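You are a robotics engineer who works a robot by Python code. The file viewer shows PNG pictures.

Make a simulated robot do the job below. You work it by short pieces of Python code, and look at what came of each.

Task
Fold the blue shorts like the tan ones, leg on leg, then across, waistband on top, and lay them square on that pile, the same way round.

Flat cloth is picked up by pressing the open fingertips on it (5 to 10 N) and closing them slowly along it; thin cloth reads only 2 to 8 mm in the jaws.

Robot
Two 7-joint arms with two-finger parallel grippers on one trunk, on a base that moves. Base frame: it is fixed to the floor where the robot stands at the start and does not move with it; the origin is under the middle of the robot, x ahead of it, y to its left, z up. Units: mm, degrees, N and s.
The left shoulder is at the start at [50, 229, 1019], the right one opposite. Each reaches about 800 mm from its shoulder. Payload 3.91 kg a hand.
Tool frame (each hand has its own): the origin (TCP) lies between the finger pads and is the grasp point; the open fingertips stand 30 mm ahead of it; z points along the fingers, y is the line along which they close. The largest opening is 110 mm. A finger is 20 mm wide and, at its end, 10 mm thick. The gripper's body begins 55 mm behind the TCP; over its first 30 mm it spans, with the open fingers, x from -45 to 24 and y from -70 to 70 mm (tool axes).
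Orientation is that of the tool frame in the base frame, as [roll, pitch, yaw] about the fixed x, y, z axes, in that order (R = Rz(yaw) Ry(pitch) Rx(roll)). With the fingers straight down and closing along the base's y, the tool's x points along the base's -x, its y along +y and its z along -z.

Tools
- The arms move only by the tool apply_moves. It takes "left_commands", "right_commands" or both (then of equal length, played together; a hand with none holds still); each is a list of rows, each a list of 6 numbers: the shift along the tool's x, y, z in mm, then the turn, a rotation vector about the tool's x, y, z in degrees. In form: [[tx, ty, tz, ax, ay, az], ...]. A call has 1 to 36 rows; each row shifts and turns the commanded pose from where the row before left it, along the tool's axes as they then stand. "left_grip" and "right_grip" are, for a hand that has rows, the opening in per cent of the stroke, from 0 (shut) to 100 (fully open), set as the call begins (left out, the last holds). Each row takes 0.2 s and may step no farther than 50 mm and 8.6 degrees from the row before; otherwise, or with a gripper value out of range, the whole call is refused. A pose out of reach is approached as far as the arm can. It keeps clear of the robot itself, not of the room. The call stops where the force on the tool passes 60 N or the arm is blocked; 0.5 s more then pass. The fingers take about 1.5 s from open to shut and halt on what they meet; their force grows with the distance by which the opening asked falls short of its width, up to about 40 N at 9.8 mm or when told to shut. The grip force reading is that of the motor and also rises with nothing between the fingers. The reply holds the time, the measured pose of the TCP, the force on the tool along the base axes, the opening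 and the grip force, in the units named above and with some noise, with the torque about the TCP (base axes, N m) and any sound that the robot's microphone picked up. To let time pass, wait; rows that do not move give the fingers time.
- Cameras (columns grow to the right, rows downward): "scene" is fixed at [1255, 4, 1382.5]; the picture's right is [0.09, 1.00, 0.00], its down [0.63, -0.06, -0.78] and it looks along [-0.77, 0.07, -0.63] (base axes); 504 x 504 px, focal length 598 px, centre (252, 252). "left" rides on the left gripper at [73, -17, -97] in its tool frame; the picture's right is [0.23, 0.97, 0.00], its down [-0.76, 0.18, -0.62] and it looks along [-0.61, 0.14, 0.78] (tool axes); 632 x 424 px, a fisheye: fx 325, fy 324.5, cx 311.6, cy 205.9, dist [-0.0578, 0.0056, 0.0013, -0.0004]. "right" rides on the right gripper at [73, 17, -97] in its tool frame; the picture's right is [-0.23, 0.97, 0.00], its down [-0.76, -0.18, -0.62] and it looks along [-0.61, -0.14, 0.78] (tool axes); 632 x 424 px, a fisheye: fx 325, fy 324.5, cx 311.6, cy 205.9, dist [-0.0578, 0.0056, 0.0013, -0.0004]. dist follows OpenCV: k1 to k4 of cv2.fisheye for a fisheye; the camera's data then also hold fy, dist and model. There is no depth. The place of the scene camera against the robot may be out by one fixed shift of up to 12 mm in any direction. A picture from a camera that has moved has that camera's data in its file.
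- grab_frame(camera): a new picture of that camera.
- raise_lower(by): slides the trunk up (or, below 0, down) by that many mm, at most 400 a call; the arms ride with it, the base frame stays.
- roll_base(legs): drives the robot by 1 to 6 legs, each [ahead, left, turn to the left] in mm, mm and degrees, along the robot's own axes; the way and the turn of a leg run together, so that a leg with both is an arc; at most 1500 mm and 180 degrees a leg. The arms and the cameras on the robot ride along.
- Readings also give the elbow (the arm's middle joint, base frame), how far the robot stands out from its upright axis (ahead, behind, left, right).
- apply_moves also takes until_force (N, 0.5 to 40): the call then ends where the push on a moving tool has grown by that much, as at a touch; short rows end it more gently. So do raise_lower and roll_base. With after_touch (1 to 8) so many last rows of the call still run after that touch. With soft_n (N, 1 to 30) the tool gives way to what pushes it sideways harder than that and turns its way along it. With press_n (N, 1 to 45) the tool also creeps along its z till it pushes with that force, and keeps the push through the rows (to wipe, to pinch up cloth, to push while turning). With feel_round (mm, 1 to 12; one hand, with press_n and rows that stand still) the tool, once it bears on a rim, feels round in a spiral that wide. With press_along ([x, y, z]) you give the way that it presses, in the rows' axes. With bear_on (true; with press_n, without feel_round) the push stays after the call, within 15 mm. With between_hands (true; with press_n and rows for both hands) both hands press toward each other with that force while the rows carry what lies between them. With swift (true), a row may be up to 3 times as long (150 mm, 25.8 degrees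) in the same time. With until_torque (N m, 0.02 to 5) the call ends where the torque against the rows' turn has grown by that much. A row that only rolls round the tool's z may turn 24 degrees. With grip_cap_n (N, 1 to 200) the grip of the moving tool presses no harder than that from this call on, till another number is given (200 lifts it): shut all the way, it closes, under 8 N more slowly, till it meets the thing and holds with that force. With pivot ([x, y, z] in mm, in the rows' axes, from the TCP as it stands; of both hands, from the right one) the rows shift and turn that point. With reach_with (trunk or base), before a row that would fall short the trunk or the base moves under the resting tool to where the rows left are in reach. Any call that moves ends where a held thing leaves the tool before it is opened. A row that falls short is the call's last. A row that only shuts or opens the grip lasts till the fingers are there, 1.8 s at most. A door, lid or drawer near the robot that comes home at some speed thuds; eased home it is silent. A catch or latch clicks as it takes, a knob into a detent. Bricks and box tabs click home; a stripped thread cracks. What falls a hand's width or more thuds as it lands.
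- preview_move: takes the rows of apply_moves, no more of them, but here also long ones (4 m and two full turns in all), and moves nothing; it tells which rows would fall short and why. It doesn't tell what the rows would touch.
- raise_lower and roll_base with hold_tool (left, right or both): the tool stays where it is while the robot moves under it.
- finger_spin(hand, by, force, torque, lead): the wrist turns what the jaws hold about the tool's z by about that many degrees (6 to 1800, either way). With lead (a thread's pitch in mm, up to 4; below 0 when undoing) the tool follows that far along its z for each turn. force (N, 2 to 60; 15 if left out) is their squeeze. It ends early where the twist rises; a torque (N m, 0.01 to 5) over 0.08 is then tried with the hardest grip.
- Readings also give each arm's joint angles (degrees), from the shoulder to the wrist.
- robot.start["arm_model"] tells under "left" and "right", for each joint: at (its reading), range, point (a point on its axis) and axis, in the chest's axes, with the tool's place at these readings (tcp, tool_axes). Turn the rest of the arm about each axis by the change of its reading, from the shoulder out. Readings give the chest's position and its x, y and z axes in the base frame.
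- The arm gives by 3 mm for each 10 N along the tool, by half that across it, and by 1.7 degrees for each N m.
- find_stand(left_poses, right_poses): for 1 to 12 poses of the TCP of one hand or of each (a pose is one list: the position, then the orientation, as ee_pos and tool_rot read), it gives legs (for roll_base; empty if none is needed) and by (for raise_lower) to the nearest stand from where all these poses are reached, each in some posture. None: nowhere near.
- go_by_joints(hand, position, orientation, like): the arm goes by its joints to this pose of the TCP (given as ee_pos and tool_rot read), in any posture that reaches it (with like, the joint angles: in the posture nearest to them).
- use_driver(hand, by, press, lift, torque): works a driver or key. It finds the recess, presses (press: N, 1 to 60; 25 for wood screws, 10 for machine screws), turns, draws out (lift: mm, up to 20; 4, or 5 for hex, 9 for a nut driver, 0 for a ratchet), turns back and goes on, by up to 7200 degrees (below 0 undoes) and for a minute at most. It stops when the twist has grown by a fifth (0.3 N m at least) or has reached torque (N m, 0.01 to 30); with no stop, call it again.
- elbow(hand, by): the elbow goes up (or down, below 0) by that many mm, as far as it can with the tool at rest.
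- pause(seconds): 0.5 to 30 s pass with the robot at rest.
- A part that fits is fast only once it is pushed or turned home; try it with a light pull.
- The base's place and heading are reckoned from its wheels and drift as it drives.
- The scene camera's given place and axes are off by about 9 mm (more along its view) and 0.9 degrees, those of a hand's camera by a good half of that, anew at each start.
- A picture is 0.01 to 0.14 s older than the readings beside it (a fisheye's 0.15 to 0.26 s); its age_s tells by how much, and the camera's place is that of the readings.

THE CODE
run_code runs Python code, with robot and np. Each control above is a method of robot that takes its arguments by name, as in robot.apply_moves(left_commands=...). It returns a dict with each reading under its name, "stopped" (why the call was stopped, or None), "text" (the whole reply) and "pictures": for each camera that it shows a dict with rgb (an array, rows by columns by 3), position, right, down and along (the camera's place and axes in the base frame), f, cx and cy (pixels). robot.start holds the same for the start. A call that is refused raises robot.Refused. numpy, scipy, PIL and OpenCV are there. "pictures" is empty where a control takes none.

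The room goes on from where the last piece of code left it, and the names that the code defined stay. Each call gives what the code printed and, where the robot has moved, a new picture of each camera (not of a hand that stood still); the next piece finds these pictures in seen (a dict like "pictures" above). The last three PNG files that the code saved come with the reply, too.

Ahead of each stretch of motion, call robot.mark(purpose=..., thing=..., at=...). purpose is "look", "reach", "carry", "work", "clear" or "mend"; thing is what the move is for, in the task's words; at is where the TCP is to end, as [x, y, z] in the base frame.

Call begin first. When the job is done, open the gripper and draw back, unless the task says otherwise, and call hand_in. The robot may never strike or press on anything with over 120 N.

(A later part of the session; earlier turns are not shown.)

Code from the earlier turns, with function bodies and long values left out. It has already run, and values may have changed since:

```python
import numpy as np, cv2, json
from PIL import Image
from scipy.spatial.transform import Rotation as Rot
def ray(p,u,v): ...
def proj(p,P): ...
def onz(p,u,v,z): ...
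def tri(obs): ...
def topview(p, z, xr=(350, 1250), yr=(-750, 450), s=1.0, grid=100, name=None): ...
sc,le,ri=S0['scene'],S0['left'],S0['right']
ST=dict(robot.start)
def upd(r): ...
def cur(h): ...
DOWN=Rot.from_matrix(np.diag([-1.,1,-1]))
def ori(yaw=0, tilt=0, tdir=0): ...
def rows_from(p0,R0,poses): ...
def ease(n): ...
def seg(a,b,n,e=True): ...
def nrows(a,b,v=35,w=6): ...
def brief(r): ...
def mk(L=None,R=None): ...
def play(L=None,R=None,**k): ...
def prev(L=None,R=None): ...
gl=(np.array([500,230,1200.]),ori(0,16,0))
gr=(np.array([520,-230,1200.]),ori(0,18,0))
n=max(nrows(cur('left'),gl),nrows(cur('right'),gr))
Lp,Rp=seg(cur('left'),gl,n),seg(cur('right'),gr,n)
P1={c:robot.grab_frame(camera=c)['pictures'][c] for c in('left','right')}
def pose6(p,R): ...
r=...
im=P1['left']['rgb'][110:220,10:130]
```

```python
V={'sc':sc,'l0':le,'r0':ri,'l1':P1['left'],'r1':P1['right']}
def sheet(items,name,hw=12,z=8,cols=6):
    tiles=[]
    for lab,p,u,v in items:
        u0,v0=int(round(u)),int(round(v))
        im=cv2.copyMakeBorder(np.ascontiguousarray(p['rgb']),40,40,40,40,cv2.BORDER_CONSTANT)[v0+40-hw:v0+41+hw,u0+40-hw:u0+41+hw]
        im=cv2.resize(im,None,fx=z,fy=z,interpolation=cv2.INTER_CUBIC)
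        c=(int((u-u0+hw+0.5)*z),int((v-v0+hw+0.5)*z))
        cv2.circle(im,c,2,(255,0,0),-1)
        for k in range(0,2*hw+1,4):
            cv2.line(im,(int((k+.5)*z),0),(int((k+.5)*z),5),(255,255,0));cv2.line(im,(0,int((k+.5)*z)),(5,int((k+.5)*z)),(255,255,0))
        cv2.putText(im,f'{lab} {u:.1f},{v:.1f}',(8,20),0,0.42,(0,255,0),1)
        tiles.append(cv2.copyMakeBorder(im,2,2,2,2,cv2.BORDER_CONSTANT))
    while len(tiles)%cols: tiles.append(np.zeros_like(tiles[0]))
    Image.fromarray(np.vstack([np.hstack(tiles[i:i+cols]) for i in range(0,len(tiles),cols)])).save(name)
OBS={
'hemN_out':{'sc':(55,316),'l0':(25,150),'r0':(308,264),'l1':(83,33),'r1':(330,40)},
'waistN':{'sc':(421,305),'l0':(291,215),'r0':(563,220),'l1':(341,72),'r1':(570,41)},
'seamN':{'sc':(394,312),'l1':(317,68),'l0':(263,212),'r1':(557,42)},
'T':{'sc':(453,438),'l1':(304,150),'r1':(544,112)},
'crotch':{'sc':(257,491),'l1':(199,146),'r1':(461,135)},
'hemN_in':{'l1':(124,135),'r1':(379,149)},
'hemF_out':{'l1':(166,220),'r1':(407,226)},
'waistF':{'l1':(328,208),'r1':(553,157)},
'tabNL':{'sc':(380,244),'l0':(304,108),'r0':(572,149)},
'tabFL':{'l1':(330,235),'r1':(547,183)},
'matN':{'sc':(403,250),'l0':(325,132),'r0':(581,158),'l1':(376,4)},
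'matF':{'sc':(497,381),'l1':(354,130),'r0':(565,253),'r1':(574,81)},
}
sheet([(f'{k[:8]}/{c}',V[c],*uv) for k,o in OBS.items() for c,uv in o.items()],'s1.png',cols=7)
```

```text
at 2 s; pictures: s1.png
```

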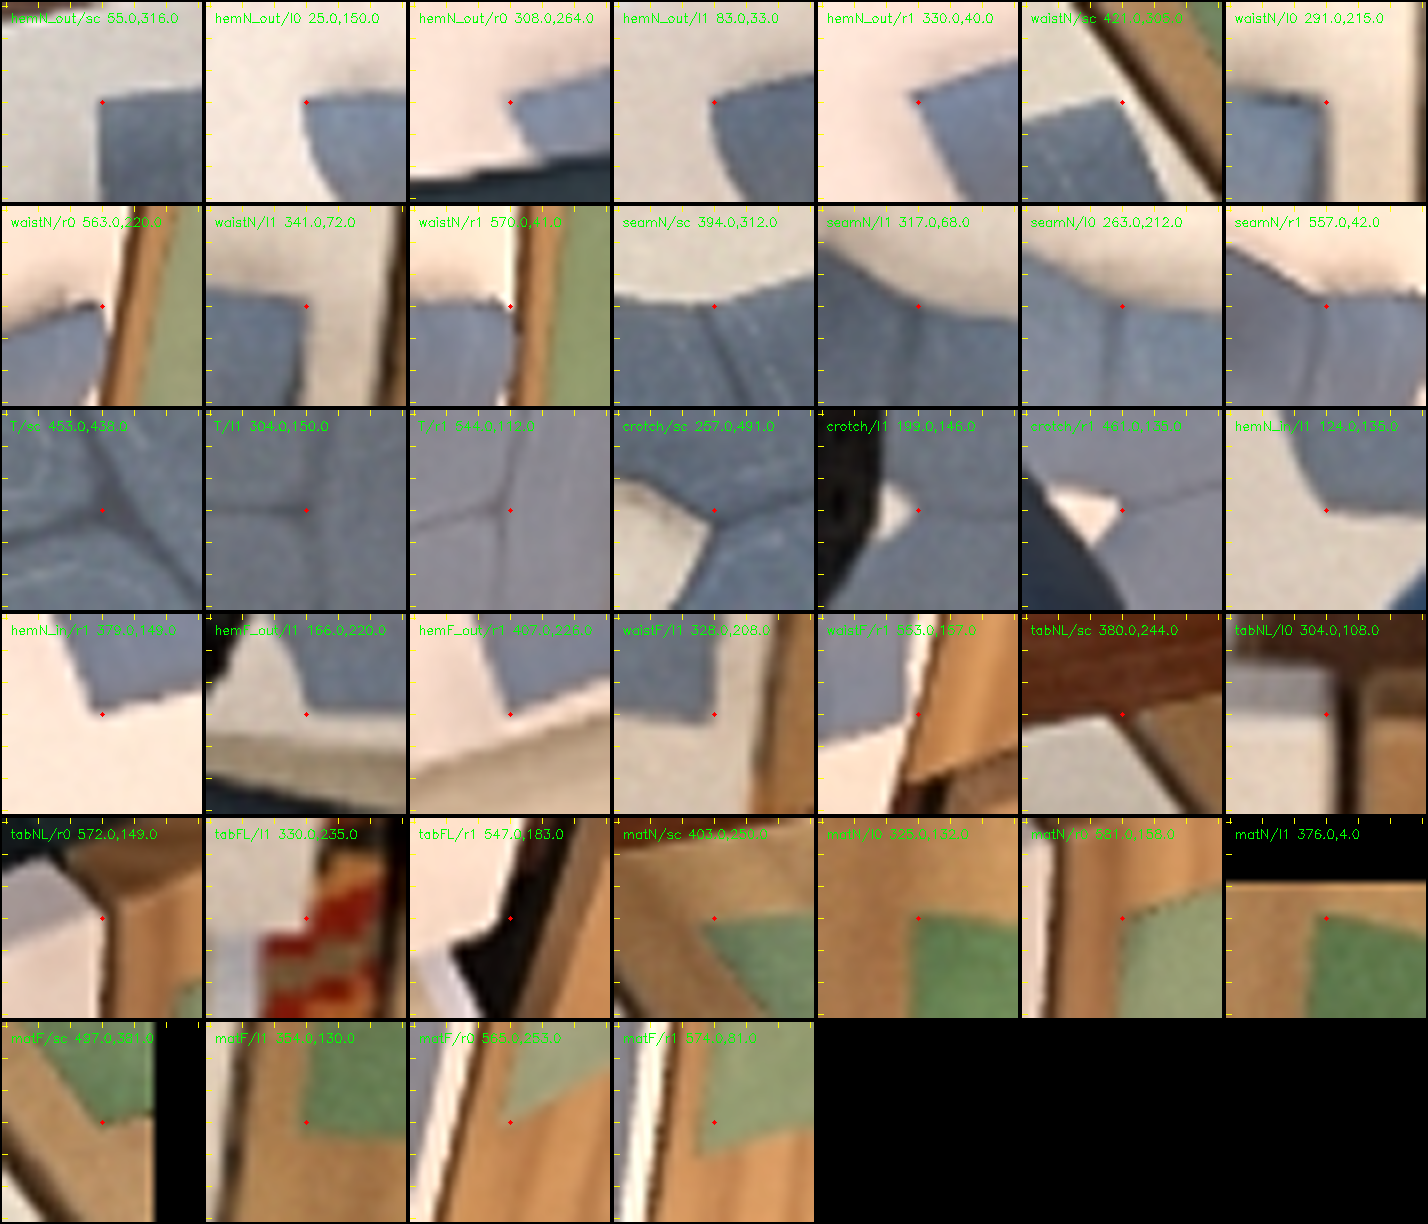

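```python
from scipy.optimize import least_squares
OBS={
'hemN_out':{'sc':(54.5,315.3),'l0':(24.4,149.3),'r0':(307.5,263.2),'l1':(82.3,32.3),'r1':(328.7,39)},
'waistN':{'sc':(420.6,304.2),'l0':(291,214.3),'r0':(562.7,219.3),'l1':(340.6,71.2),'r1':(569.3,40.3)},
'seamN':{'sc':(392.5,312),'l1':(316.7,68.4),'l0':(262,212),'r1':(556,41.2)},
'T':{'sc':(453.7,438.5),'l1':(304,150),'r1':(543,111.7)},
'crotch':{'sc':(256.5,492.8),'l1':(198.6,146),'r1':(461,133.7)},
'hemN_in':{'l1':(123.7,135),'r1':(377.8,149.2)},
'hemF_out':{'l1':(166.2,219.5),'r1':(406.5,225.7)},
'waistF':{'l1':(328,209.5),'r1':(551.3,158)},
'tabNL':{'sc':(379,244),'l0':(304.7,108),'r0':(572,148)},
'tabFL':{'l1':(330.3,236.8),'r1':(545.3,183.5)},
'matN':{'sc':(400.8,250.7),'l0':(324.3,131.7),'r0':(581,157.7),'l1':(374.6,3.3)},
'matF':{'sc':(497,381.8),'l1':(353.3,131.3),'r0':(564,253),'r1':(572,85.3)},
'hemF_in':{'r1':(386.3,169)},
'tabNR':{'r1':(123.5,128.5)},'tabFR':{'r1':(282.3,262.5)},
'tanNL':{'l1':(78.4,135),'r1':(317.5,167.2)},
'tanNR':{'l1':(23.5,140.3)},
'tanWR':{'l1':(79,197.5),'r1':(295.5,242.7)},
'tanWL':{'r1':(358.3,225.2)},
'tanNotch':{'l1':(64,183),'r1':(275.5,234)},
'tanHR':{'r1':(248.5,241)},
'grNL':{'l1':(86,131),'r1':(322.3,160.7)},
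}
ZP={k:(0,1) for k in ('tabNL','tabFL','tabNR','tabFR')}
ZP.update({k:(7,4) for k in ('hemN_out','waistN','seamN','T','crotch','hemN_in','hemF_out','waistF','hemF_in')})
ZP.update({k:(2,3) for k in ('matN','matF')})
def corr(p,c6):
    M=np.stack([p['right'],p['down'],p['along']],1)
    q=dict(p); q['position']=np.array(p['position'])+M@c6[3:]
    M2=M@Rot.from_rotvec(np.radians(c6[:3])).as_matrix()
    q['right'],q['down'],q['along']=M2.T
    return q
def BA(V,OBS,ZP,verbose=True,zt0=None):
    names=list(OBS); vn=list(V)
    X0=[onz(V[list(OBS[k])[0]],*list(OBS[k].values())[0],795 if not k.startswith('tan') else 830) for k in names]
    def unpack(x):
        C={'s':x[0:6],'l':x[6:12],'r':x[12:18]}
        D={v:x[20+6*i:26+6*i] for i,v in enumerate(vn)}
        return C,x[18],x[19],D,x[20+6*len(vn):].reshape(-1,3)
    def res(x):
        C,zt,zp,D,X=unpack(x); out=[]
        Q={v:corr(V[v],C[v[0]]+D[v]) for v in vn}
        for k,P in zip(names,X):
            for v,uv in OBS[k].items():
                u,w=proj(Q[v],P); out+=[(float(u)-uv[0])/0.7,(float(w)-uv[1])/0.7]
            if k in ZP: out.append((P[2]-zt-ZP[k][0])/ZP[k][1])
            if k.startswith('tan'): out.append((P[2]-zp)/4)
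        out+=list(C['s']/np.array([.6,.6,.6,7,7,9]))
        for h in 'lr': out+=list(C[h]/np.array([.4,.4,.4,3,3,3]))
        for v in vn: out+=list(D[v]/(np.array([.15,.15,.15,1.5,1.5,1.5]) if v[0]!='s' else 0.01))
        if zt0 is not None: out.append((zt-zt0)/1.0)
        return np.array(out)
    x0=np.r_[np.zeros(18),795,830,np.zeros(6*len(vn)),np.ravel(X0)]
    s=least_squares(res,x0,loss='soft_l1',f_scale=2)
    C,zt,zp,D,X=unpack(s.x)
    cov=np.linalg.pinv(s.jac.T@s.jac); sd=np.sqrt(np.diag(cov))
    if verbose:
        print('cost',s.cost,'zt',zt,sd[18],'zp',zp,sd[19]); print({k:v.round(2) for k,v in C.items()})
        for i,(k,P) in enumerate(zip(names,X)): print(k,P.round(1),sd[20+6*len(vn)+3*i:][:3].round(1))
    return C,zt,zp,D,dict(zip(names,X))
C,zt,zp,D,PT=BA(V,OBS,ZP)
```

```text
cost 17.549203020010168 zt 789.2696889316156 4.845277176954212 zp 812.5351303022832 6.441805296797546
{'s': array([ 0.07,  0.11, -0.38,  3.34, -1.78,  4.17]), 'l': array([-0.43,  0.09, -0.26,  1.07,  2.21,  3.71]), 'r': array([ 0.6 , -0.28,  0.04, -3.71, -0.95, -3.58])}
hemN_out [ 647.3 -208.6  796.5] [3.9 3.5 4.5]
waistN [671.9 294.4 801.6] [3.8 3.5 4.7]
seamN [679.7 254.1 798.6] [3.8 3.3 4.6]
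T [879.8 272.  795.2] [4.7 3.8 4.8]
crotch [925.3  44.1 793. ] [4.9 3.5 4.8]
hemN_in [ 927.3 -153.   794.6] [6.1 4.  5.3]
hemF_out [1274.   -84.8  799.4] [10.3  4.8  6. ]
waistF [1067.   374.9  798. ] [8.  5.2 5.8]
tabNL [516.  279.1 788.9] [3.3 3.4 4.9]
tabFL [1213.3  420.2  789.2] [9.1 5.9 5. ]
matN [539.3 308.9 791.4] [3.4 3.5 4.9]
matF [803.2 355.2 791.6] [4.4 3.9 4.9]
hemF_in [ 997.1 -137.9  796.3] [8.5 4.2 6.3]
tabNR [ 700.8 -650.   789.3] [5.3 7.6 4.9]
tabFR [1403.3 -510.8  789.3] [14.3  8.   4.9]
tanNL [ 926.8 -287.8  814.2] [6.8 4.5 5.9]
tanNR [ 982.2 -562.3  812.5] [10.2 11.8  7.6]
tanWR [1237.3 -418.8  811.9] [11.5  6.6  6.7]
tanWL [1197.9 -227.6  812.5] [13.3  5.   7.6]
tanNotch [1169.3 -458.8  811.6] [10.8  6.8  6.7]
tanHR [1182.6 -546.8  812.5] [13.5  8.3  7.6]
grNL [ 931.3 -276.2  794.1] [6.9 4.5 6.1]
at 2 s; pictures: none, as the robot has not moved
```

```python
def avg(cam,n=6):
    ps=[robot.grab_frame(camera=cam)['pictures'][cam] for _ in range(n)]
    p=dict(ps[-1]); p['rgb']=np.mean([q['rgb'].astype(float) for q in ps],0).round().astype(np.uint8)
    for k in('position','right','down','along'): p[k]=np.mean([q[k] for q in ps],0)
    return p
A1={c:avg(c) for c in('scene','left','right')}
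TH=np.radians(11.3); EA=np.array([np.cos(TH),np.sin(TH),0]); EB=np.array([-np.sin(TH),np.cos(TH),0]); O=np.array([516,279.,0])
def W(a,b,z): return O+a*EA+b*EB+np.array([0,0,z])
def AB(P): P=np.asarray(P)-O; return np.array([P@EA,P@EB,P[2]])
for k,P in PT.items(): print(k,AB(P).round())
def cal(p,cam): return corr(p,C[cam[0]])
def tview(p,z,ar=(-60,760),br=(-1000,60),s=1.0,grid=100,name=None,gain=None):
    As=np.arange(ar[1],ar[0],-1/s); Bs=np.arange(br[1],br[0],-1/s)
    A_,B_=np.meshgrid(As,Bs,indexing='ij')
    P=O+A_[...,None]*EA+B_[...,None]*EB+np.array([0,0,z])
    u,v=proj(p,P)
    im=cv2.remap(np.ascontiguousarray(p['rgb']),u.astype(np.float32),v.astype(np.float32),cv2.INTER_CUBIC)
    if gain: im=np.clip((im.astype(float)-gain[0])*gain[1],0,255).astype(np.uint8)
    if grid:
        for x in range(int(np.ceil(ar[0]/grid))*grid,ar[1],grid):
            r=int((ar[1]-x)*s)
            cv2.putText(im,str(x),(2,r-2),0,0.45,(255,255,0),1)
            for y in range(int(np.ceil(br[0]/grid))*grid,br[1],grid):
                cv2.drawMarker(im,(int((br[1]-y)*s),r),(255,255,0),cv2.MARKER_CROSS,7,1)
        for y in range(int(np.ceil(br[0]/grid))*grid,br[1],grid):
            cv2.putText(im,str(y),(int((br[1]-y)*s)+2,12),0,0.45,(255,255,0),1)
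    if name: Image.fromarray(im).save(name)
    return im
tview(cal(A1['scene'],'s'),797,ar=(-30,460),br=(-560,40),s=2.2,grid=50,name='a.png',gain=(55,3))
tview(cal(A1['right'],'r'),815,ar=(230,680),br=(-1000,-560),s=2.2,grid=50,name='b.png',gain=(60,1.4))
tview(cal(A1['left'],'l'),797,ar=(-30,740),br=(-600,60),s=1.4,grid=50,name='c.png',gain=(55,2))
```

```text
hemN_out [  33. -504.  796.]
waistN [156. -15. 802.]
seamN [156. -56. 799.]
T [355. -78. 795.]
crotch [ 355. -311.  793.]
hemN_in [ 319. -504.  795.]
hemF_out [ 672. -505.  799.]
waistF [559. -14. 798.]
tabNL [  0.   0. 789.]
tabFL [711.   2. 789.]
matN [ 29.  25. 791.]
matF [297.  18. 792.]
hemF_in [ 390. -503.  796.]
tabNR [  -1. -947.  789.]
tabFR [ 715. -948.  789.]
tanNL [ 292. -636.  814.]
tanNR [ 292. -916.  813.]
tanWR [ 571. -826.  812.]
tanWL [ 569. -630.  813.]
tanNotch [ 496. -851.  812.]
tanHR [ 492. -940.  813.]
grNL [ 298. -626.  794.]
at 2 s; pictures: a.png, b.png, c.png
```

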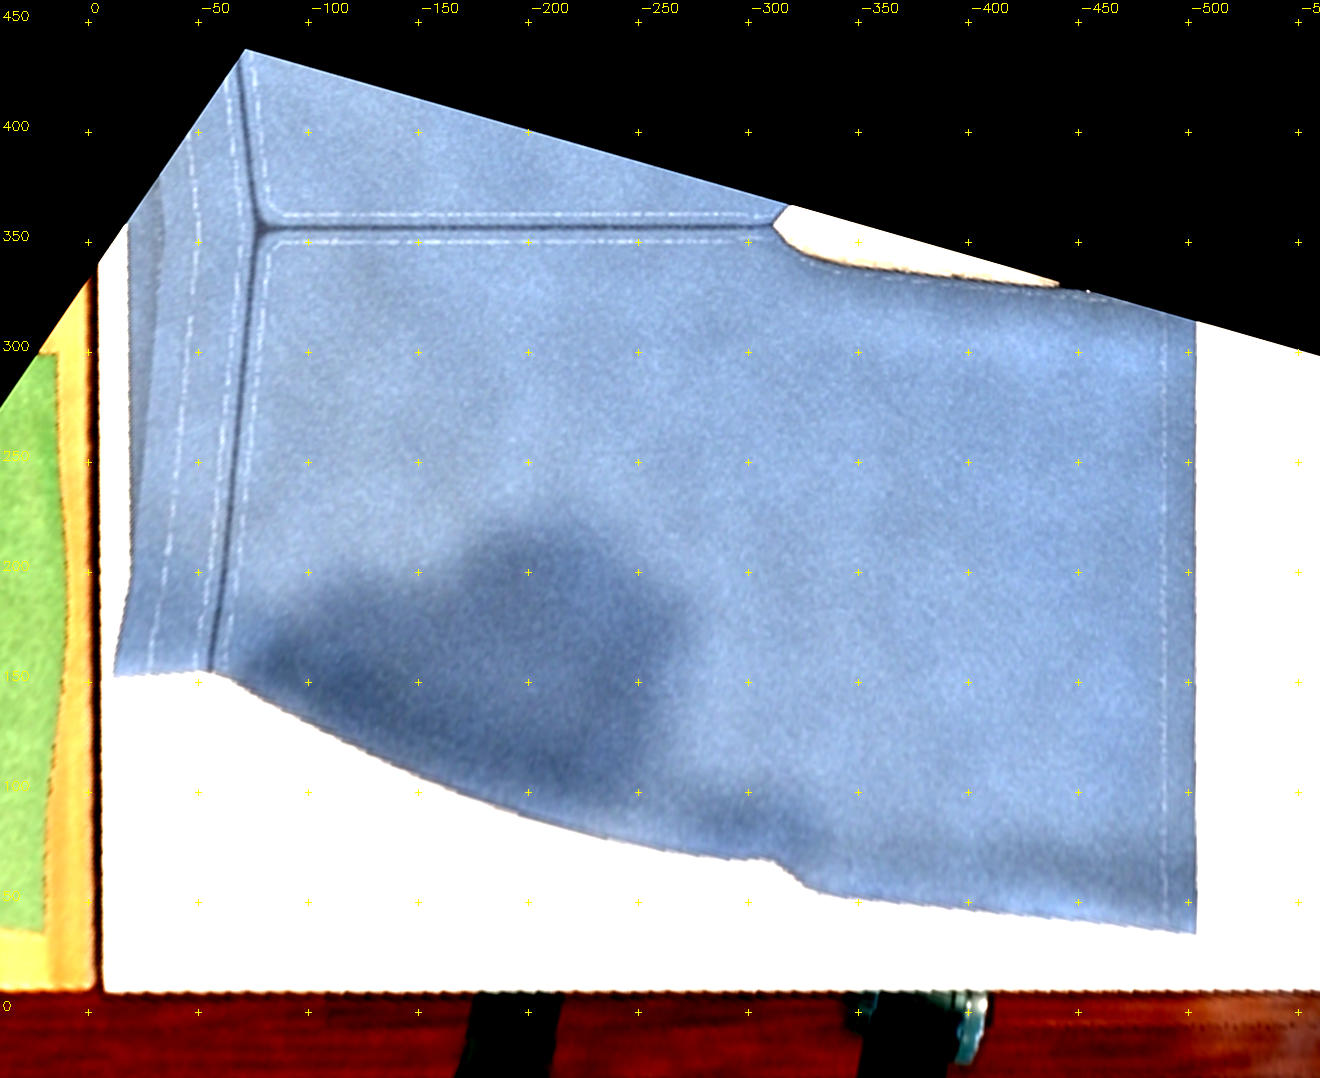

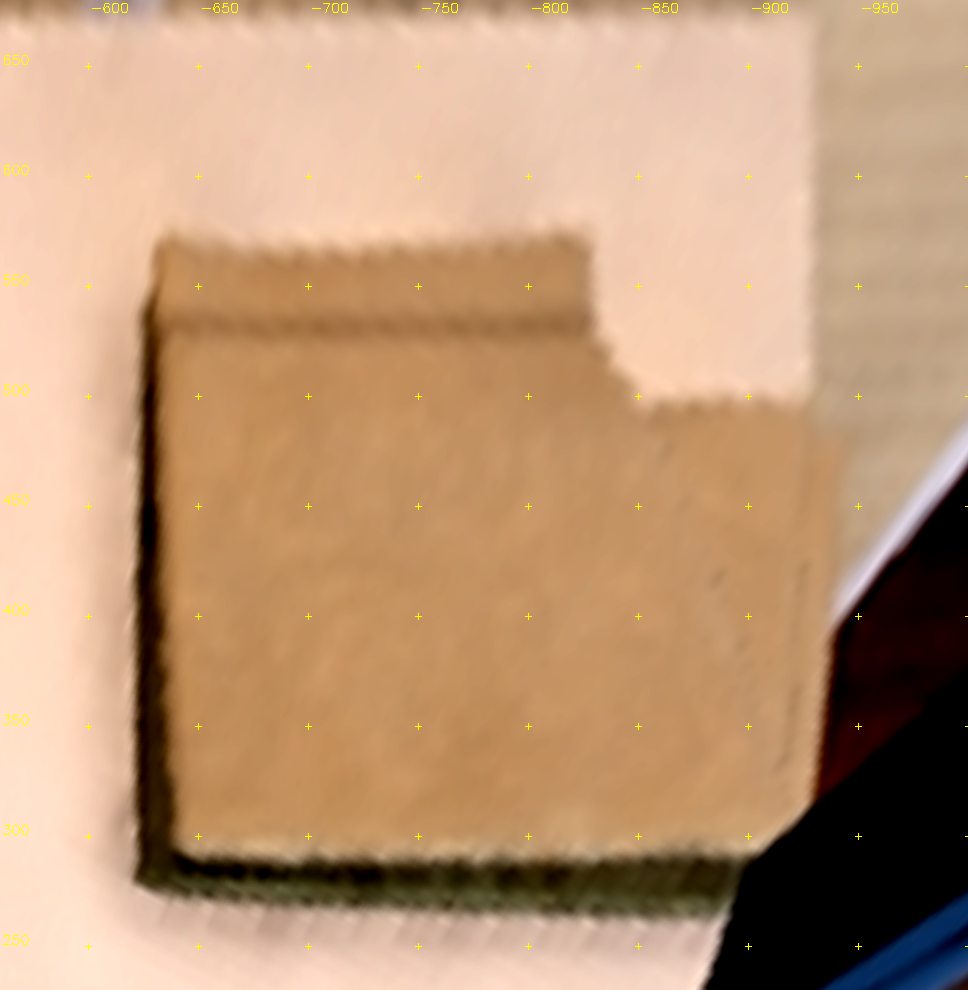

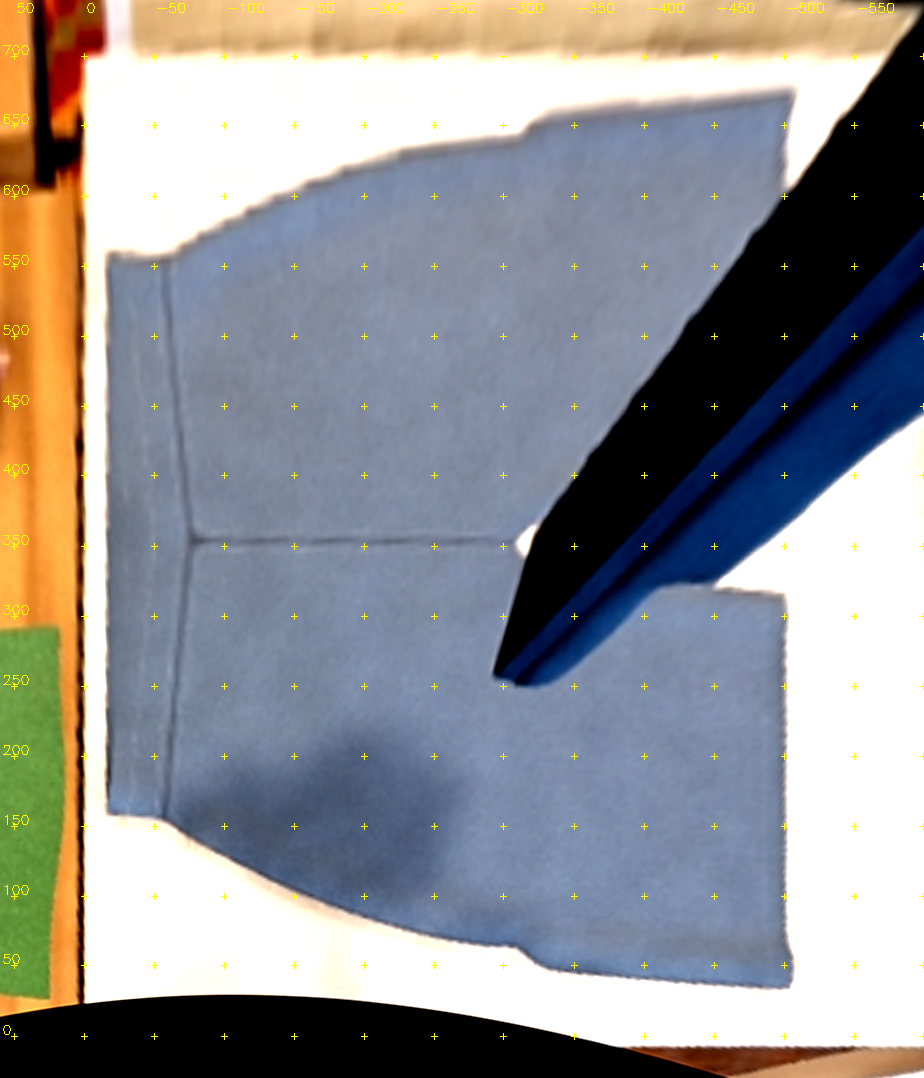

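```python
for tilt in (0,20,30,40):
    for d in (560,575,590,600,606):
        R=ori(0,tilt,0); z=R.apply([0,0,1]); tip=np.array([50+d+220*z[0],-229,797]); p=tip-30*z
        r=robot.preview_move(**mk(None,[(p,R)]))
        print(tilt,d,tip[0].round(),r['text'].replace('\n',' | ')[:260])
```

```text
0 560 610.0 every row is in reach
0 575 625.0 every row is in reach
0 590 640.0 every row is in reach
0 600 650.0 every row is in reach
0 606 656.0 every row is in reach
20 560 685.0 every row is in reach
20 575 700.0 every row is in reach
20 590 715.0 every row is in reach
20 600 725.0 every row is in reach
20 606 731.0 every row is in reach
30 560 720.0 every row is in reach
30 575 735.0 every row is in reach
30 590 750.0 every row is in reach
30 600 760.0 every row is in reach
30 606 766.0 every row is in reach
40 560 751.0 every row is in reach
40 575 766.0 every row is in reach
40 590 781.0 every row is in reach
40 600 791.0 every row is in reach
40 606 797.0 every row is in reach
at 2 s; pictures: scene
```

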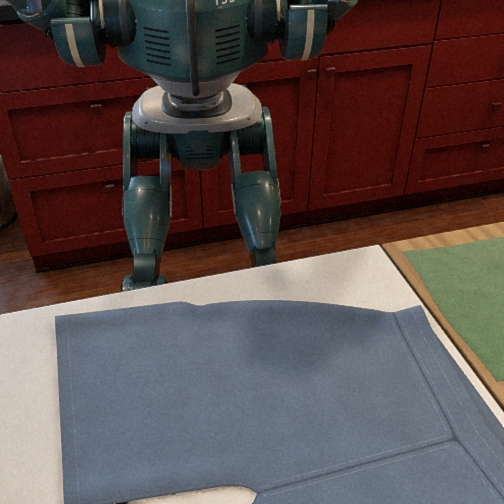

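```python
def leg_to(a,b,psi):
    x,y,h=ST['robot x, y, heading']; T=W(a,b,0)[:2]-[x,y]
    th=np.radians(11.3+psi-h); ang=-np.radians(h)-th/2
    k=1 if abs(th)<1e-4 else (th/2)/np.sin(th/2)
    v=k*np.array([np.cos(ang)*T[0]-np.sin(ang)*T[1],np.sin(ang)*T[0]+np.cos(ang)*T[1]])
    return [float(v[0]),float(v[1]),float(np.degrees(th))]
def where():
    x,y,h=ST['robot x, y, heading']; print('base a,b,psi',AB([x,y,0])[:2].round(1),round(h-11.3,1),'chest z',ST['chest position'][2],'stands out',ST['stands out'])
    for hnd in('left','right'):
        p,R=cur(hnd); print(' ',hnd,'tip',AB(p+R.apply([0,0,30])).round(1),'joints',ST[hnd+'_joint angles'])
leg=leg_to(-225,-365,13); print(leg,W(-225,-365,0))
robot.mark(purpose="reach",thing="far leg of the blue shorts",at=list(map(float,W(645,-460,822))))
r=upd(robot.roll_base(legs=[leg])); brief(r); where()
A2={c:avg(c,4) for c in('scene','left','right')}
Image.fromarray(A2['scene']['rgb']).resize((1008,1008),Image.LANCZOS).save('a.png')
```

```text
[334.1385415615919, -197.90441850819417, 24.2] [ 366.88204448 -123.01223282    0.        ]
t 4.8 stopped None
  left [725.6, 293.7, 1200.2] [-179.9, 15.9, -156.1] F [0.1, 0.2, -0.2] w 110.0 g 0.0 elb [411.9, 300.9, 1244.0]
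  right [931.4, -118.1, 1200.2] [-179.9, 17.8, -155.8] F [0.4, -0.2, 0.0] w 110.0 g 0.1 elb [735.1, -351.1, 1220.0]
base a,b,psi [-230.7 -361.4] 13.0 chest z 1019.5 stands out [550.0, 300.0, 440.0, 430.0]
  left tip [ 216.4  -24.9 1171.3] joints [145.0, 29.1, -114.8, 63.9, -58.2, 101.5, -149.6]
  right tip [ 338.5 -468.8 1171.6] joints [136.3, 29.2, -100.2, 60.0, -70.4, 105.7, -148.8]
at 5 s; pictures: scene, right, left, a.png
```

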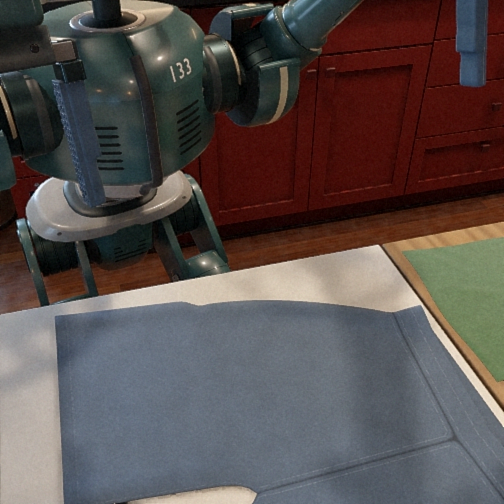

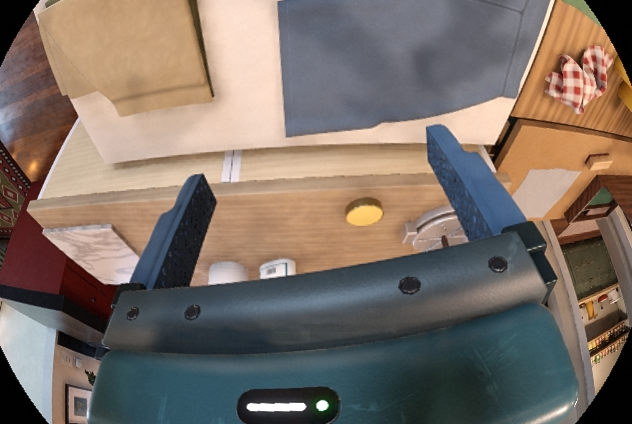

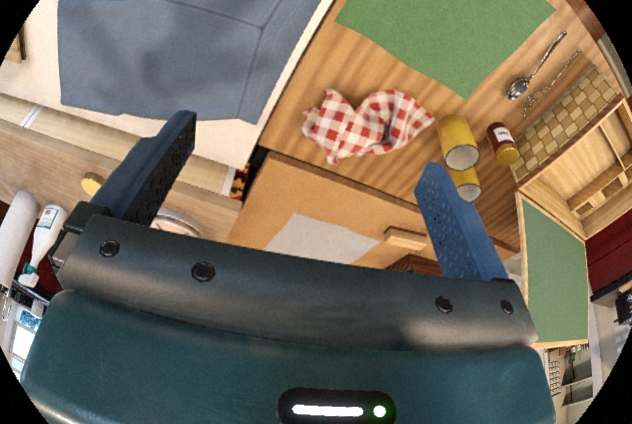

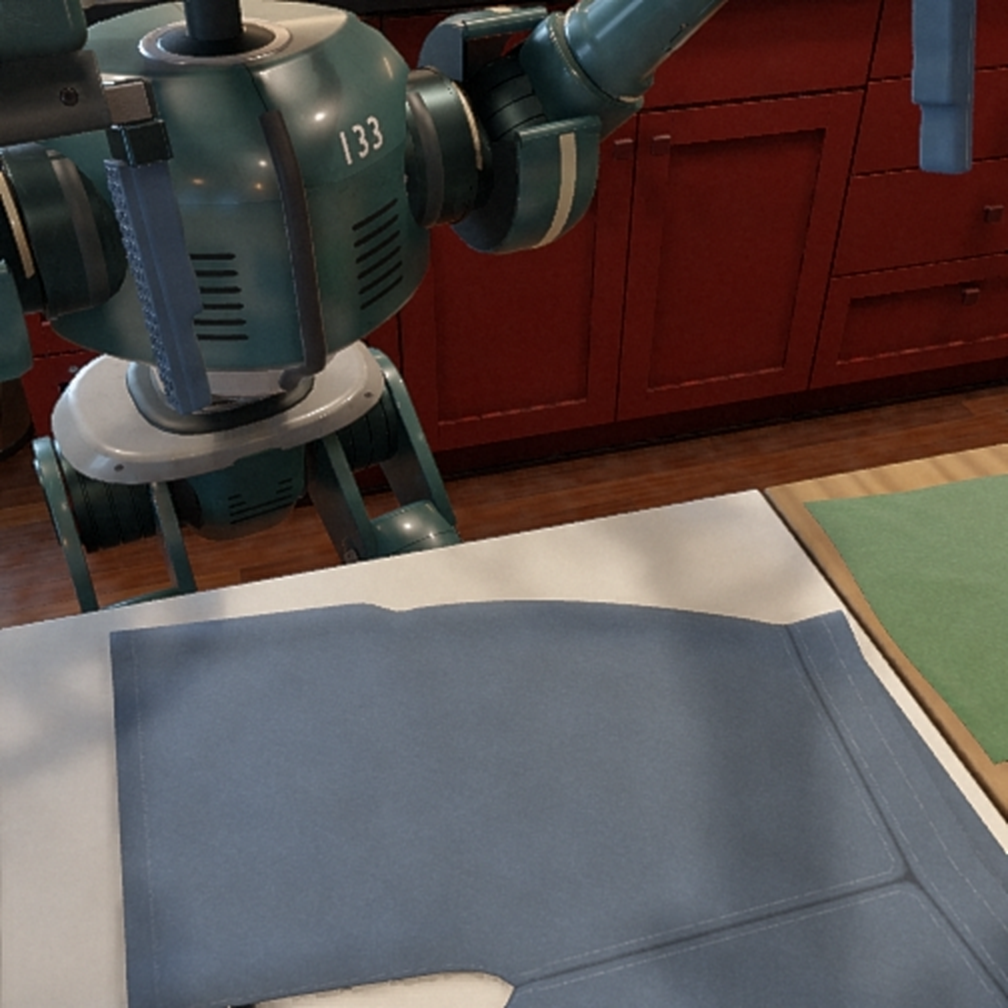

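```python
def in_robot(p,xyh):
    q=dict(p); Rz=Rot.from_euler('z',-xyh[2],degrees=True)
    q['position']=Rz.apply(np.array(p['position'])-[xyh[0],xyh[1],0])
    for k in('right','down','along'): q[k]=Rz.apply(p[k])
    return q
s0=in_robot(cal(A1['scene'],'s'),[1.2,-1.1,0.1]); s2=in_robot(cal(A2['scene'],'s'),ST['robot x, y, heading'])
for nm,a,b in [('screwR',(146,122),(59,233)),('screwL',(250,119),(184,198)),('barbottom',(195,93),(144,192)),('plate front',(198,131),(133,227)),('pelvis bottom',(199,167),(128,265))]:
    print(nm,tri([(s0,*a),(s2,*b)]))
V['l2']=A2['left'];V['r2']=A2['right']
NEW={'hemF_out':{'l2':(61,104),'r2':(286,137)},'waistF':{'l2':(256,122),'r2':(515,96)},'T':{'l2':(262,28),'r2':(523,12)},
'tabFL':{'l2':(241,169),'r2':(492,145)},'tabFR':{'r2':(105,164)},'tanWR':{'r2':(119,115)},'tanWL':{'r2':(213,102)},'tanNotch':{'r2':(97,91)},'tanHR':{'r2':(70,97)},'hemF_in':{'r2':(277,1)},'matF':{'l2':(335,20)}}
sheet([(f'{k[:8]}/{c}',V[c],*uv) for k,o in NEW.items() for c,uv in o.items()],'s1.png',cols=5)
Image.fromarray(np.clip((A2['right']['rgb'][0:180,20:260].astype(float)-60)*1.5,0,255).astype(np.uint8)).resize((1200,900),Image.BICUBIC).save('z1.png')
```

```text
screwR (array([ -54.2, -128.3,  730.1]), [2.9, 2.9])
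screwL (array([-55.4, 117.7, 727.1]), [3.7, 3.7])
barbottom (array([ 90.7,  -7.4, 863.1]), [2.5, 2.5])
plate front (array([ -9.5,  -5.8, 726.8]), [1.0, 1.0])
pelvis bottom (array([-70.9,  -9.8, 593.1]), [2.2, 2.2])
at 5 s; pictures: s1.png, z1.png
```

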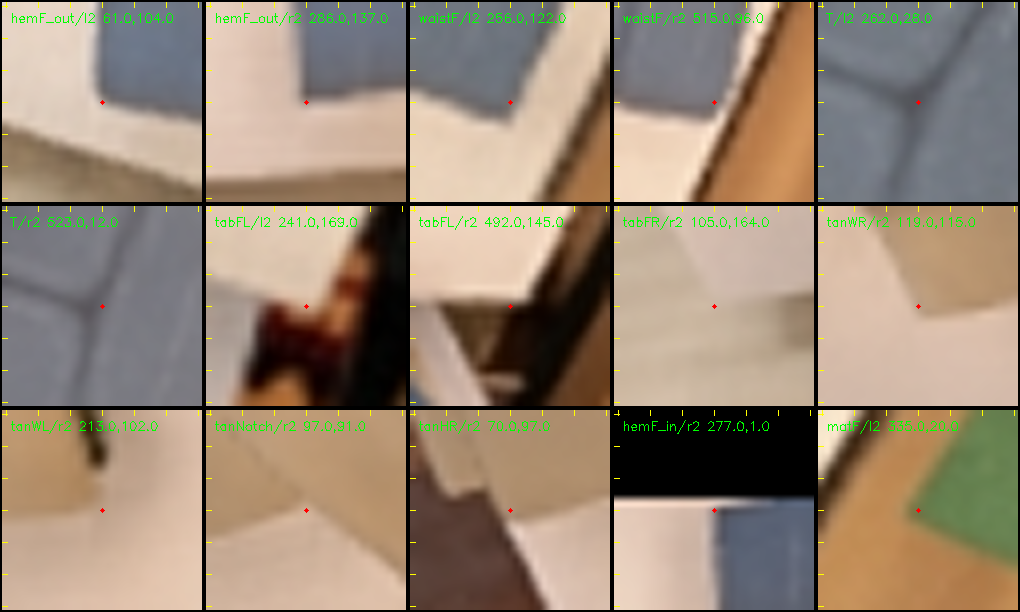

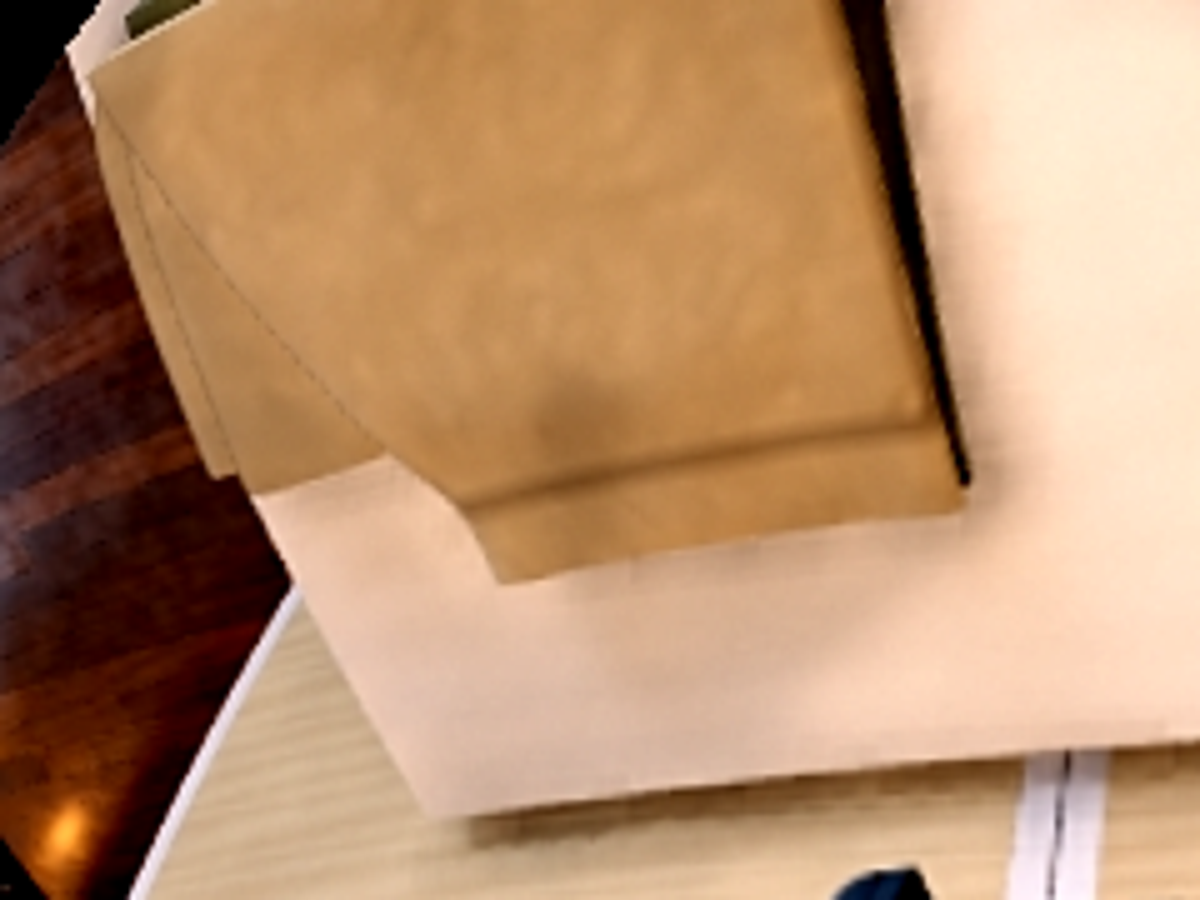

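```python
for nm,a,b in [('ring front',(197,116),(122,215)),('ring R',(161,101),(63,192)),('vent low L',(238,62),(181,152)),('vent low R',(166,64),(122,169))]:
    print(nm,tri([(s0,*a),(s2,*b)]))
def TO(yaw=0,tilt=0,tdir=None):
    return ori(11.3+yaw,tilt,11.3+(yaw if tdir is None else tdir))
def tip(a,b,z,R): return (W(a,b,z)-R.apply([0,0,30]),R)
def stand_ab(legs):
    x,y,h=ST['robot x, y, heading']
    for f,l,t in legs:
        c,s=np.cos(np.radians(h)),np.sin(np.radians(h)); x+=c*f-s*l; y+=s*f+c*l; h+=t
    return AB([x,y,0])[:2].round(),round(h-11.3)
for da in (-160,-120,-80,-60,-40,-20,0):
    R=TO(13,0)
    r=robot.find_stand(left_poses=[pose6(*tip(560+da,-70,795,R))],right_poses=[pose6(*tip(659+da,-460,795,R))])
    print(da,r['legs'],r['by'],None if r['legs'] is None else stand_ab(r['legs']))
NEW={'hemF_out':{'l2':(60.2,104),'r2':(285.4,136.9)},'waistF':{'l2':(256,124.7),'r2':(515,98.3)},'T':{'l2':(261,28),'r2':(521.4,12.8)},
'tabFL':{'l2':(241.5,170.5),'r2':(494.3,144.5)},'tabFR':{'r2':(105.3,163.5)},'tanWR':{'r2':(119.6,116.5)},'tanWL':{'r2':(212.5,101.8)},'tanNotch':{'r2':(97,90.7)},'tanHR':{'r2':(70.4,98.8)},'matF':{'l2':(333.3,20.6)},'tanNR':{'r2':(37.5,15)}}
for k,o in NEW.items(): OBS[k].update(o)
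OBS['tanHR'].pop('r1')
def basecorr(p,g,ctr):
    q=dict(p); Rz=Rot.from_euler('z',g[2],degrees=True); c=np.array([ctr[0],ctr[1],0])
    q['position']=Rz.apply(np.array(p['position'])-c)+c+[g[0],g[1],0]
    for k in('right','down','along'): q[k]=Rz.apply(p[k])
    return q
GRP={'l2':0,'r2':0}; CTR=[ST['robot x, y, heading'][:2]]
def BA(V,OBS,ZP,verbose=True,zt0=None):
    names=list(OBS); vn=list(V); ng=len(CTR); o=20+6*len(vn)+3*ng
    X0=[onz(V[list(OBS[k])[0]],*list(OBS[k].values())[0],795 if not k.startswith('tan') else 815) for k in names]
    def unpack(x):
        C={'s':x[0:6],'l':x[6:12],'r':x[12:18]}
        D={v:x[20+6*i:26+6*i] for i,v in enumerate(vn)}
        return C,x[18],x[19],D,x[o-3*ng:o].reshape(-1,3),x[o:].reshape(-1,3)
    def res(x):
        C,zt,zp,D,G,X=unpack(x); out=[]
        Q={v:corr(V[v],C[v[0]]+D[v]) for v in vn}
        for v in GRP: Q[v]=basecorr(Q[v],G[GRP[v]],CTR[GRP[v]])
        for k,P in zip(names,X):
            for v,uv in OBS[k].items():
                u,w=proj(Q[v],P); out+=[(float(u)-uv[0])/0.7,(float(w)-uv[1])/0.7]
            if k in ZP: out.append((P[2]-zt-ZP[k][0])/ZP[k][1])
            if k.startswith('tan'): out.append((P[2]-zp)/4)
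        out+=list(C['s']/np.array([.6,.6,.6,7,7,9]))
        for h in 'lr': out+=list(C[h]/np.array([.4,.4,.4,3,3,3]))
        for v in vn: out+=list(D[v]/(np.array([.15,.15,.15,1.5,1.5,1.5]) if v[0]!='s' else 0.01))
        for g in G: out+=list(g/np.array([7,7,0.7]))
        if zt0 is not None: out.append((zt-zt0)/1.0)
        return np.array(out)
    x0=np.r_[np.zeros(18),790,815,np.zeros(6*len(vn)+3*ng),np.ravel(X0)]
    s=least_squares(res,x0,loss='soft_l1',f_scale=2)
    C,zt,zp,D,G,X=unpack(s.x)
    sd=np.sqrt(np.diag(np.linalg.pinv(s.jac.T@s.jac)))
    if verbose:
        print('cost',s.cost,'zt',zt,sd[18],'zp',zp,sd[19]); print({k:v.round(2) for k,v in C.items()},'G',G.round(2))
        for i,(k,P) in enumerate(zip(names,X)): print(k,AB(P).round(1),sd[o+3*i:][:3].round(1))
    return C,zt,zp,D,G,dict(zip(names,X))
C,zt,zp,D,G,PT=BA(V,OBS,ZP)
```

```text
ring front (array([-42.4, -10.5, 742.5]), [7.6, 7.6])
ring R (array([-160. ,  -92.4,  738.8]), [3.5, 3.5])
vent low L (array([ 51.7,  79.3, 901.7]), [11.6, 11.6])
vent low R (array([159.1, -56.2, 953.5]), [0.9, 0.9])
-160 None None None
-120 None None None
-80 None None None
-60 None None None
-40 None None None
-20 None None None
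0 None None None
cost 23.670809835895284 zt 790.3925268679859 4.647555321857123 zp 814.8832428416904 5.468732537185097
{'s': array([ 0.13,  0.11, -0.36,  2.76, -3.03,  8.35]), 'l': array([-0.3 ,  0.05, -0.23,  1.14,  1.95,  3.77]), 'r': array([ 0.74, -0.21,  0.02, -4.4 , -0.65, -3.45])} G [[ 7.68 -1.7   0.11]]
hemN_out [  30.8 -502.8  797.6] [3.5 3.6 4.3]
waistN [153.2 -16.1 802.6] [3.5 3.3 4.5]
seamN [152.9 -57.  799.5] [3.5 3.2 4.5]
T [352.  -78.6 795.9] [4.4 3.5 4.5]
crotch [ 351.7 -310.2  793.6] [4.5 3.3 4.5]
hemN_in [ 314.5 -502.9  795.6] [5.5 3.9 5.1]
hemF_out [ 670.1 -502.9  798.7] [7.8 4.5 5.2]
waistF [550.4 -15.8 799.8] [6.  4.4 5. ]
tabNL [-1.900e+00 -5.000e-01  7.901e+02] [3.  3.2 4.7]
tabFL [704.8  -0.9 790.4] [7.  5.  4.8]
matN [ 26.6  24.  792.6] [3.1 3.3 4.8]
matF [293.1  17.6 792.3] [4.1 3.7 4.7]
hemF_in [ 385.1 -501.6  797.4] [7.8 4.2 6.1]
tabNR [  -2.6 -943.6  790.4] [5.  7.3 4.8]
tabFR [ 704.4 -942.5  790.5] [10.   7.1  4.7]
tanNL [ 287.  -633.8  815.8] [5.8 4.5 5.4]
tanNR [ 289.1 -914.1  813.4] [6.4 7.2 5.9]
tanWR [ 558.3 -819.1  815.4] [8.3 5.9 5.8]
tanWL [ 557.4 -625.2  815.7] [7.6 4.7 5.9]
tanNotch [ 487.5 -845.5  814. ] [7.7 6.  5.6]
tanHR [ 487.4 -917.5  814.9] [8.5 7.6 6.8]
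grNL [ 294.  -623.6  795.4] [6.1 4.5 5.7]
at 5 s; pictures: scene
```

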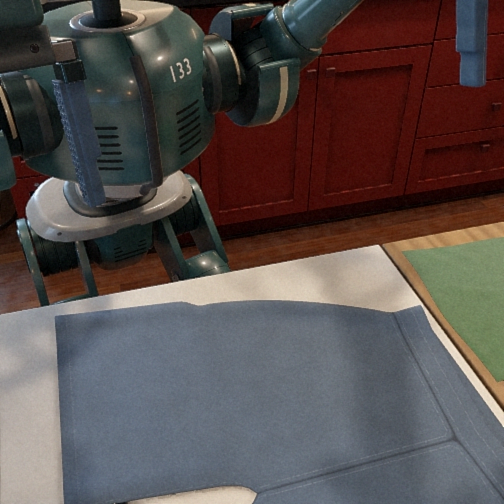

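```python
import time
seenst=set()
for z in (795,1000,1150):
  for a in (330,380,430,480,530,580,630,680):
    R=TO(0,0)
    r=robot.find_stand(right_poses=[pose6(*tip(a,-520,z,R))])
    print('R',z,a,r['legs'],r['by'],None if r['legs'] is None else stand_ab(r['legs']))
for z in (795,1000):
  for a in (250,300,340,380,420,460):
    R=TO(0,0)
    r=robot.find_stand(left_poses=[pose6(*tip(a,-200,z,R))],right_poses=[pose6(*tip(a,-600,z,R))])
    print('both',z,a,r['legs'],r['by'],None if r['legs'] is None else stand_ab(r['legs']))
```

```text
R 795 330 [] 0.0 (array([-231., -361.]), 13)
R 795 380 [[0.0, 0.0, 15.0]] 0.0 (array([-231., -361.]), 28)
R 795 430 [[0.0, 0.0, 30.0]] 0.0 (array([-231., -361.]), 43)
R 795 480 [[0.0, 0.0, 60.0]] 0.0 (array([-231., -361.]), 73)
R 795 530 [[0.0, -75.0, 0.0], [0.0, 0.0, 60.0]] 0.0 (array([-214., -434.]), 73)
R 795 580 [[0.0, -75.0, 0.0], [0.0, 0.0, 60.0]] 0.0 (array([-214., -434.]), 73)
R 795 630 None None None
R 795 680 None None None
R 1000 330 [] 100.0 (array([-231., -361.]), 13)
R 1000 380 [[0.0, 0.0, 15.0]] 100.0 (array([-231., -361.]), 28)
R 1000 430 [[0.0, 0.0, 30.0]] 100.0 (array([-231., -361.]), 43)
R 1000 480 [[0.0, -75.0, 0.0], [0.0, 0.0, 60.0]] 100.0 (array([-214., -434.]), 73)
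R 1000 530 [[0.0, -75.0, 0.0], [0.0, 0.0, 60.0]] 100.0 (array([-214., -434.]), 73)
R 1000 580 [[0.0, -75.0, 0.0], [0.0, 0.0, 60.0]] 100.0 (array([-214., -434.]), 73)
R 1000 630 [[375.0, -900.0, 0.0], [0.0, 0.0, 90.0]] 200.0 (array([  337., -1154.]), 103)
R 1000 680 [[375.0, -900.0, 0.0], [0.0, 0.0, 90.0]] 200.0 (array([  337., -1154.]), 103)
R 1150 330 [] 200.0 (array([-231., -361.]), 13)
R 1150 380 [[0.0, 0.0, 30.0]] 100.0 (array([-231., -361.]), 43)
R 1150 430 [[0.0, -75.0, 0.0], [0.0, 0.0, 60.0]] 100.0 (array([-214., -434.]), 73)
R 1150 480 [[0.0, -75.0, 0.0], [0.0, 0.0, 60.0]] 100.0 (array([-214., -434.]), 73)
R 1150 530 [[0.0, -75.0, 0.0], [0.0, 0.0, 60.0]] 100.0 (array([-214., -434.]), 73)
R 1150 580 [[375.0, -900.0, 0.0], [0.0, 0.0, 90.0]] 200.0 (array([  337., -1154.]), 103)
R 1150 630 [[375.0, -900.0, 0.0], [0.0, 0.0, 90.0]] 200.0 (array([  337., -1154.]), 103)
R 1150 680 [[375.0, -900.0, 0.0], [0.0, 0.0, 90.0]] 200.0 (array([  337., -1154.]), 103)
both 795 250 [] 0.0 (array([-231., -361.]), 13)
both 795 300 [[0.0, 0.0, -15.0]] 0.0 (array([-231., -361.]), -2)
both 795 340 [[75.0, 0.0, 0.0], [0.0, 0.0, -15.0]] 0.0 (array([-158., -345.]), -2)
both 795 380 [[75.0, -75.0, 0.0], [0.0, 0.0, -15.0]] 0.0 (array([-141., -418.]), -2)
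both 795 420 [[75.0, -75.0, 0.0], [0.0, 0.0, -15.0]] 0.0 (array([-141., -418.]), -2)
both 795 460 [[75.0, -75.0, 0.0], [0.0, 0.0, -15.0]] 0.0 (array([-141., -418.]), -2)
both 1000 250 [] 200.0 (array([-231., -361.]), 13)
both 1000 300 [[75.0, 0.0, 0.0], [0.0, 0.0, -15.0]] 0.0 (array([-158., -345.]), -2)
both 1000 340 [[75.0, -75.0, 0.0], [0.0, 0.0, -15.0]] 0.0 (array([-141., -418.]), -2)
both 1000 380 [[75.0, -75.0, 0.0], [0.0, 0.0, -15.0]] 100.0 (array([-141., -418.]), -2)
both 1000 420 [[75.0, -75.0, 0.0], [0.0, 0.0, -15.0]] 100.0 (array([-141., -418.]), -2)
both 1000 460 [[75.0, -75.0, 0.0], [0.0, 0.0, -15.0]] 100.0 (array([-141., -418.]), -2)
at 5 s; pictures: scene
```

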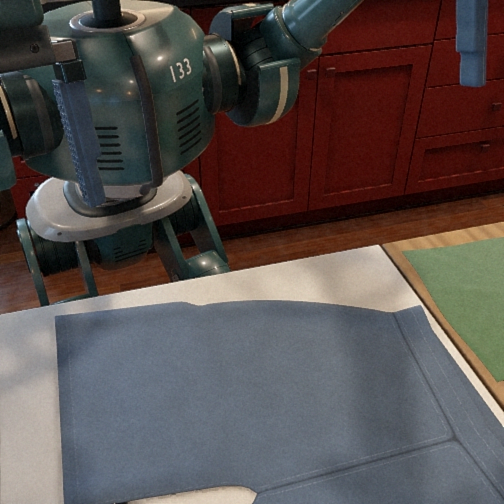

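```python
for z in (795,900,1050):
  for a,bl,br in ((490,-150,-610),(520,-150,-610),(490,-230,-690),(520,-230,-690),(490,-320,-760),(530,-320,-760),(560,-320,-760),(490,-400,-850),(520,-400,-850)):
    R=TO(0,0)
    r=robot.find_stand(left_poses=[pose6(*tip(a,bl,z,R))],right_poses=[pose6(*tip(a,br,z,R))])
    print('both',z,a,bl,r['legs'],r['by'],None if r['legs'] is None else stand_ab(r['legs']))
for tilt in (20,30,40):
  for da in (-120,-90,-60,-30,0):
    R=TO(13,tilt)
    r=robot.find_stand(left_poses=[pose6(*tip(555+da,-70,795,R))],right_poses=[pose6(*tip(655+da,-460,795,R))])
    print(tilt,da,r['legs'],r['by'],None if r['legs'] is None else stand_ab(r['legs']))
```

```text
both 795 490 -150 None None None
both 795 520 -150 None None None
both 795 490 -230 None None None
both 795 520 -230 None None None
both 795 490 -320 None None None
both 795 530 -320 None None None
both 795 560 -320 None None None
both 795 490 -400 [[375.0, -900.0, 0.0], [0.0, 0.0, 15.0]] 0.0 (array([  337., -1154.]), 28)
both 795 520 -400 None None None
both 900 490 -150 None None None
both 900 520 -150 None None None
both 900 490 -230 None None None
both 900 520 -230 None None None
both 900 490 -320 None None None
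both 900 530 -320 None None None
both 900 560 -320 None None None
both 900 490 -400 [[375.0, -900.0, 0.0], [0.0, 0.0, 15.0]] 100.0 (array([  337., -1154.]), 28)
both 900 520 -400 None None None
both 1050 490 -150 None None None
both 1050 520 -150 None None None
both 1050 490 -230 None None None
both 1050 520 -230 None None None
both 1050 490 -320 None None None
both 1050 530 -320 None None None
both 1050 560 -320 None None None
both 1050 490 -400 None None None
both 1050 520 -400 None None None
20 -120 None None None
20 -90 None None None
20 -60 None None None
20 -30 None None None
20 0 None None None
30 -120 [[75.0, 0.0, 0.0], [0.0, 0.0, -15.0]] 0.0 (array([-158., -345.]), -2)
30 -90 [[75.0, 0.0, 0.0], [0.0, 0.0, -15.0]] 0.0 (array([-158., -345.]), -2)
30 -60 None None None
30 -30 None None None
30 0 None None None
40 -120 [[75.0, 0.0, 0.0], [0.0, 0.0, -15.0]] 0.0 (array([-158., -345.]), -2)
40 -90 [[75.0, 0.0, 0.0], [0.0, 0.0, -15.0]] 0.0 (array([-158., -345.]), -2)
40 -60 [[75.0, 0.0, 0.0], [0.0, 0.0, -15.0]] 0.0 (array([-158., -345.]), -2)
40 -30 None None None
40 0 None None None
at 5 s; pictures: scene
```

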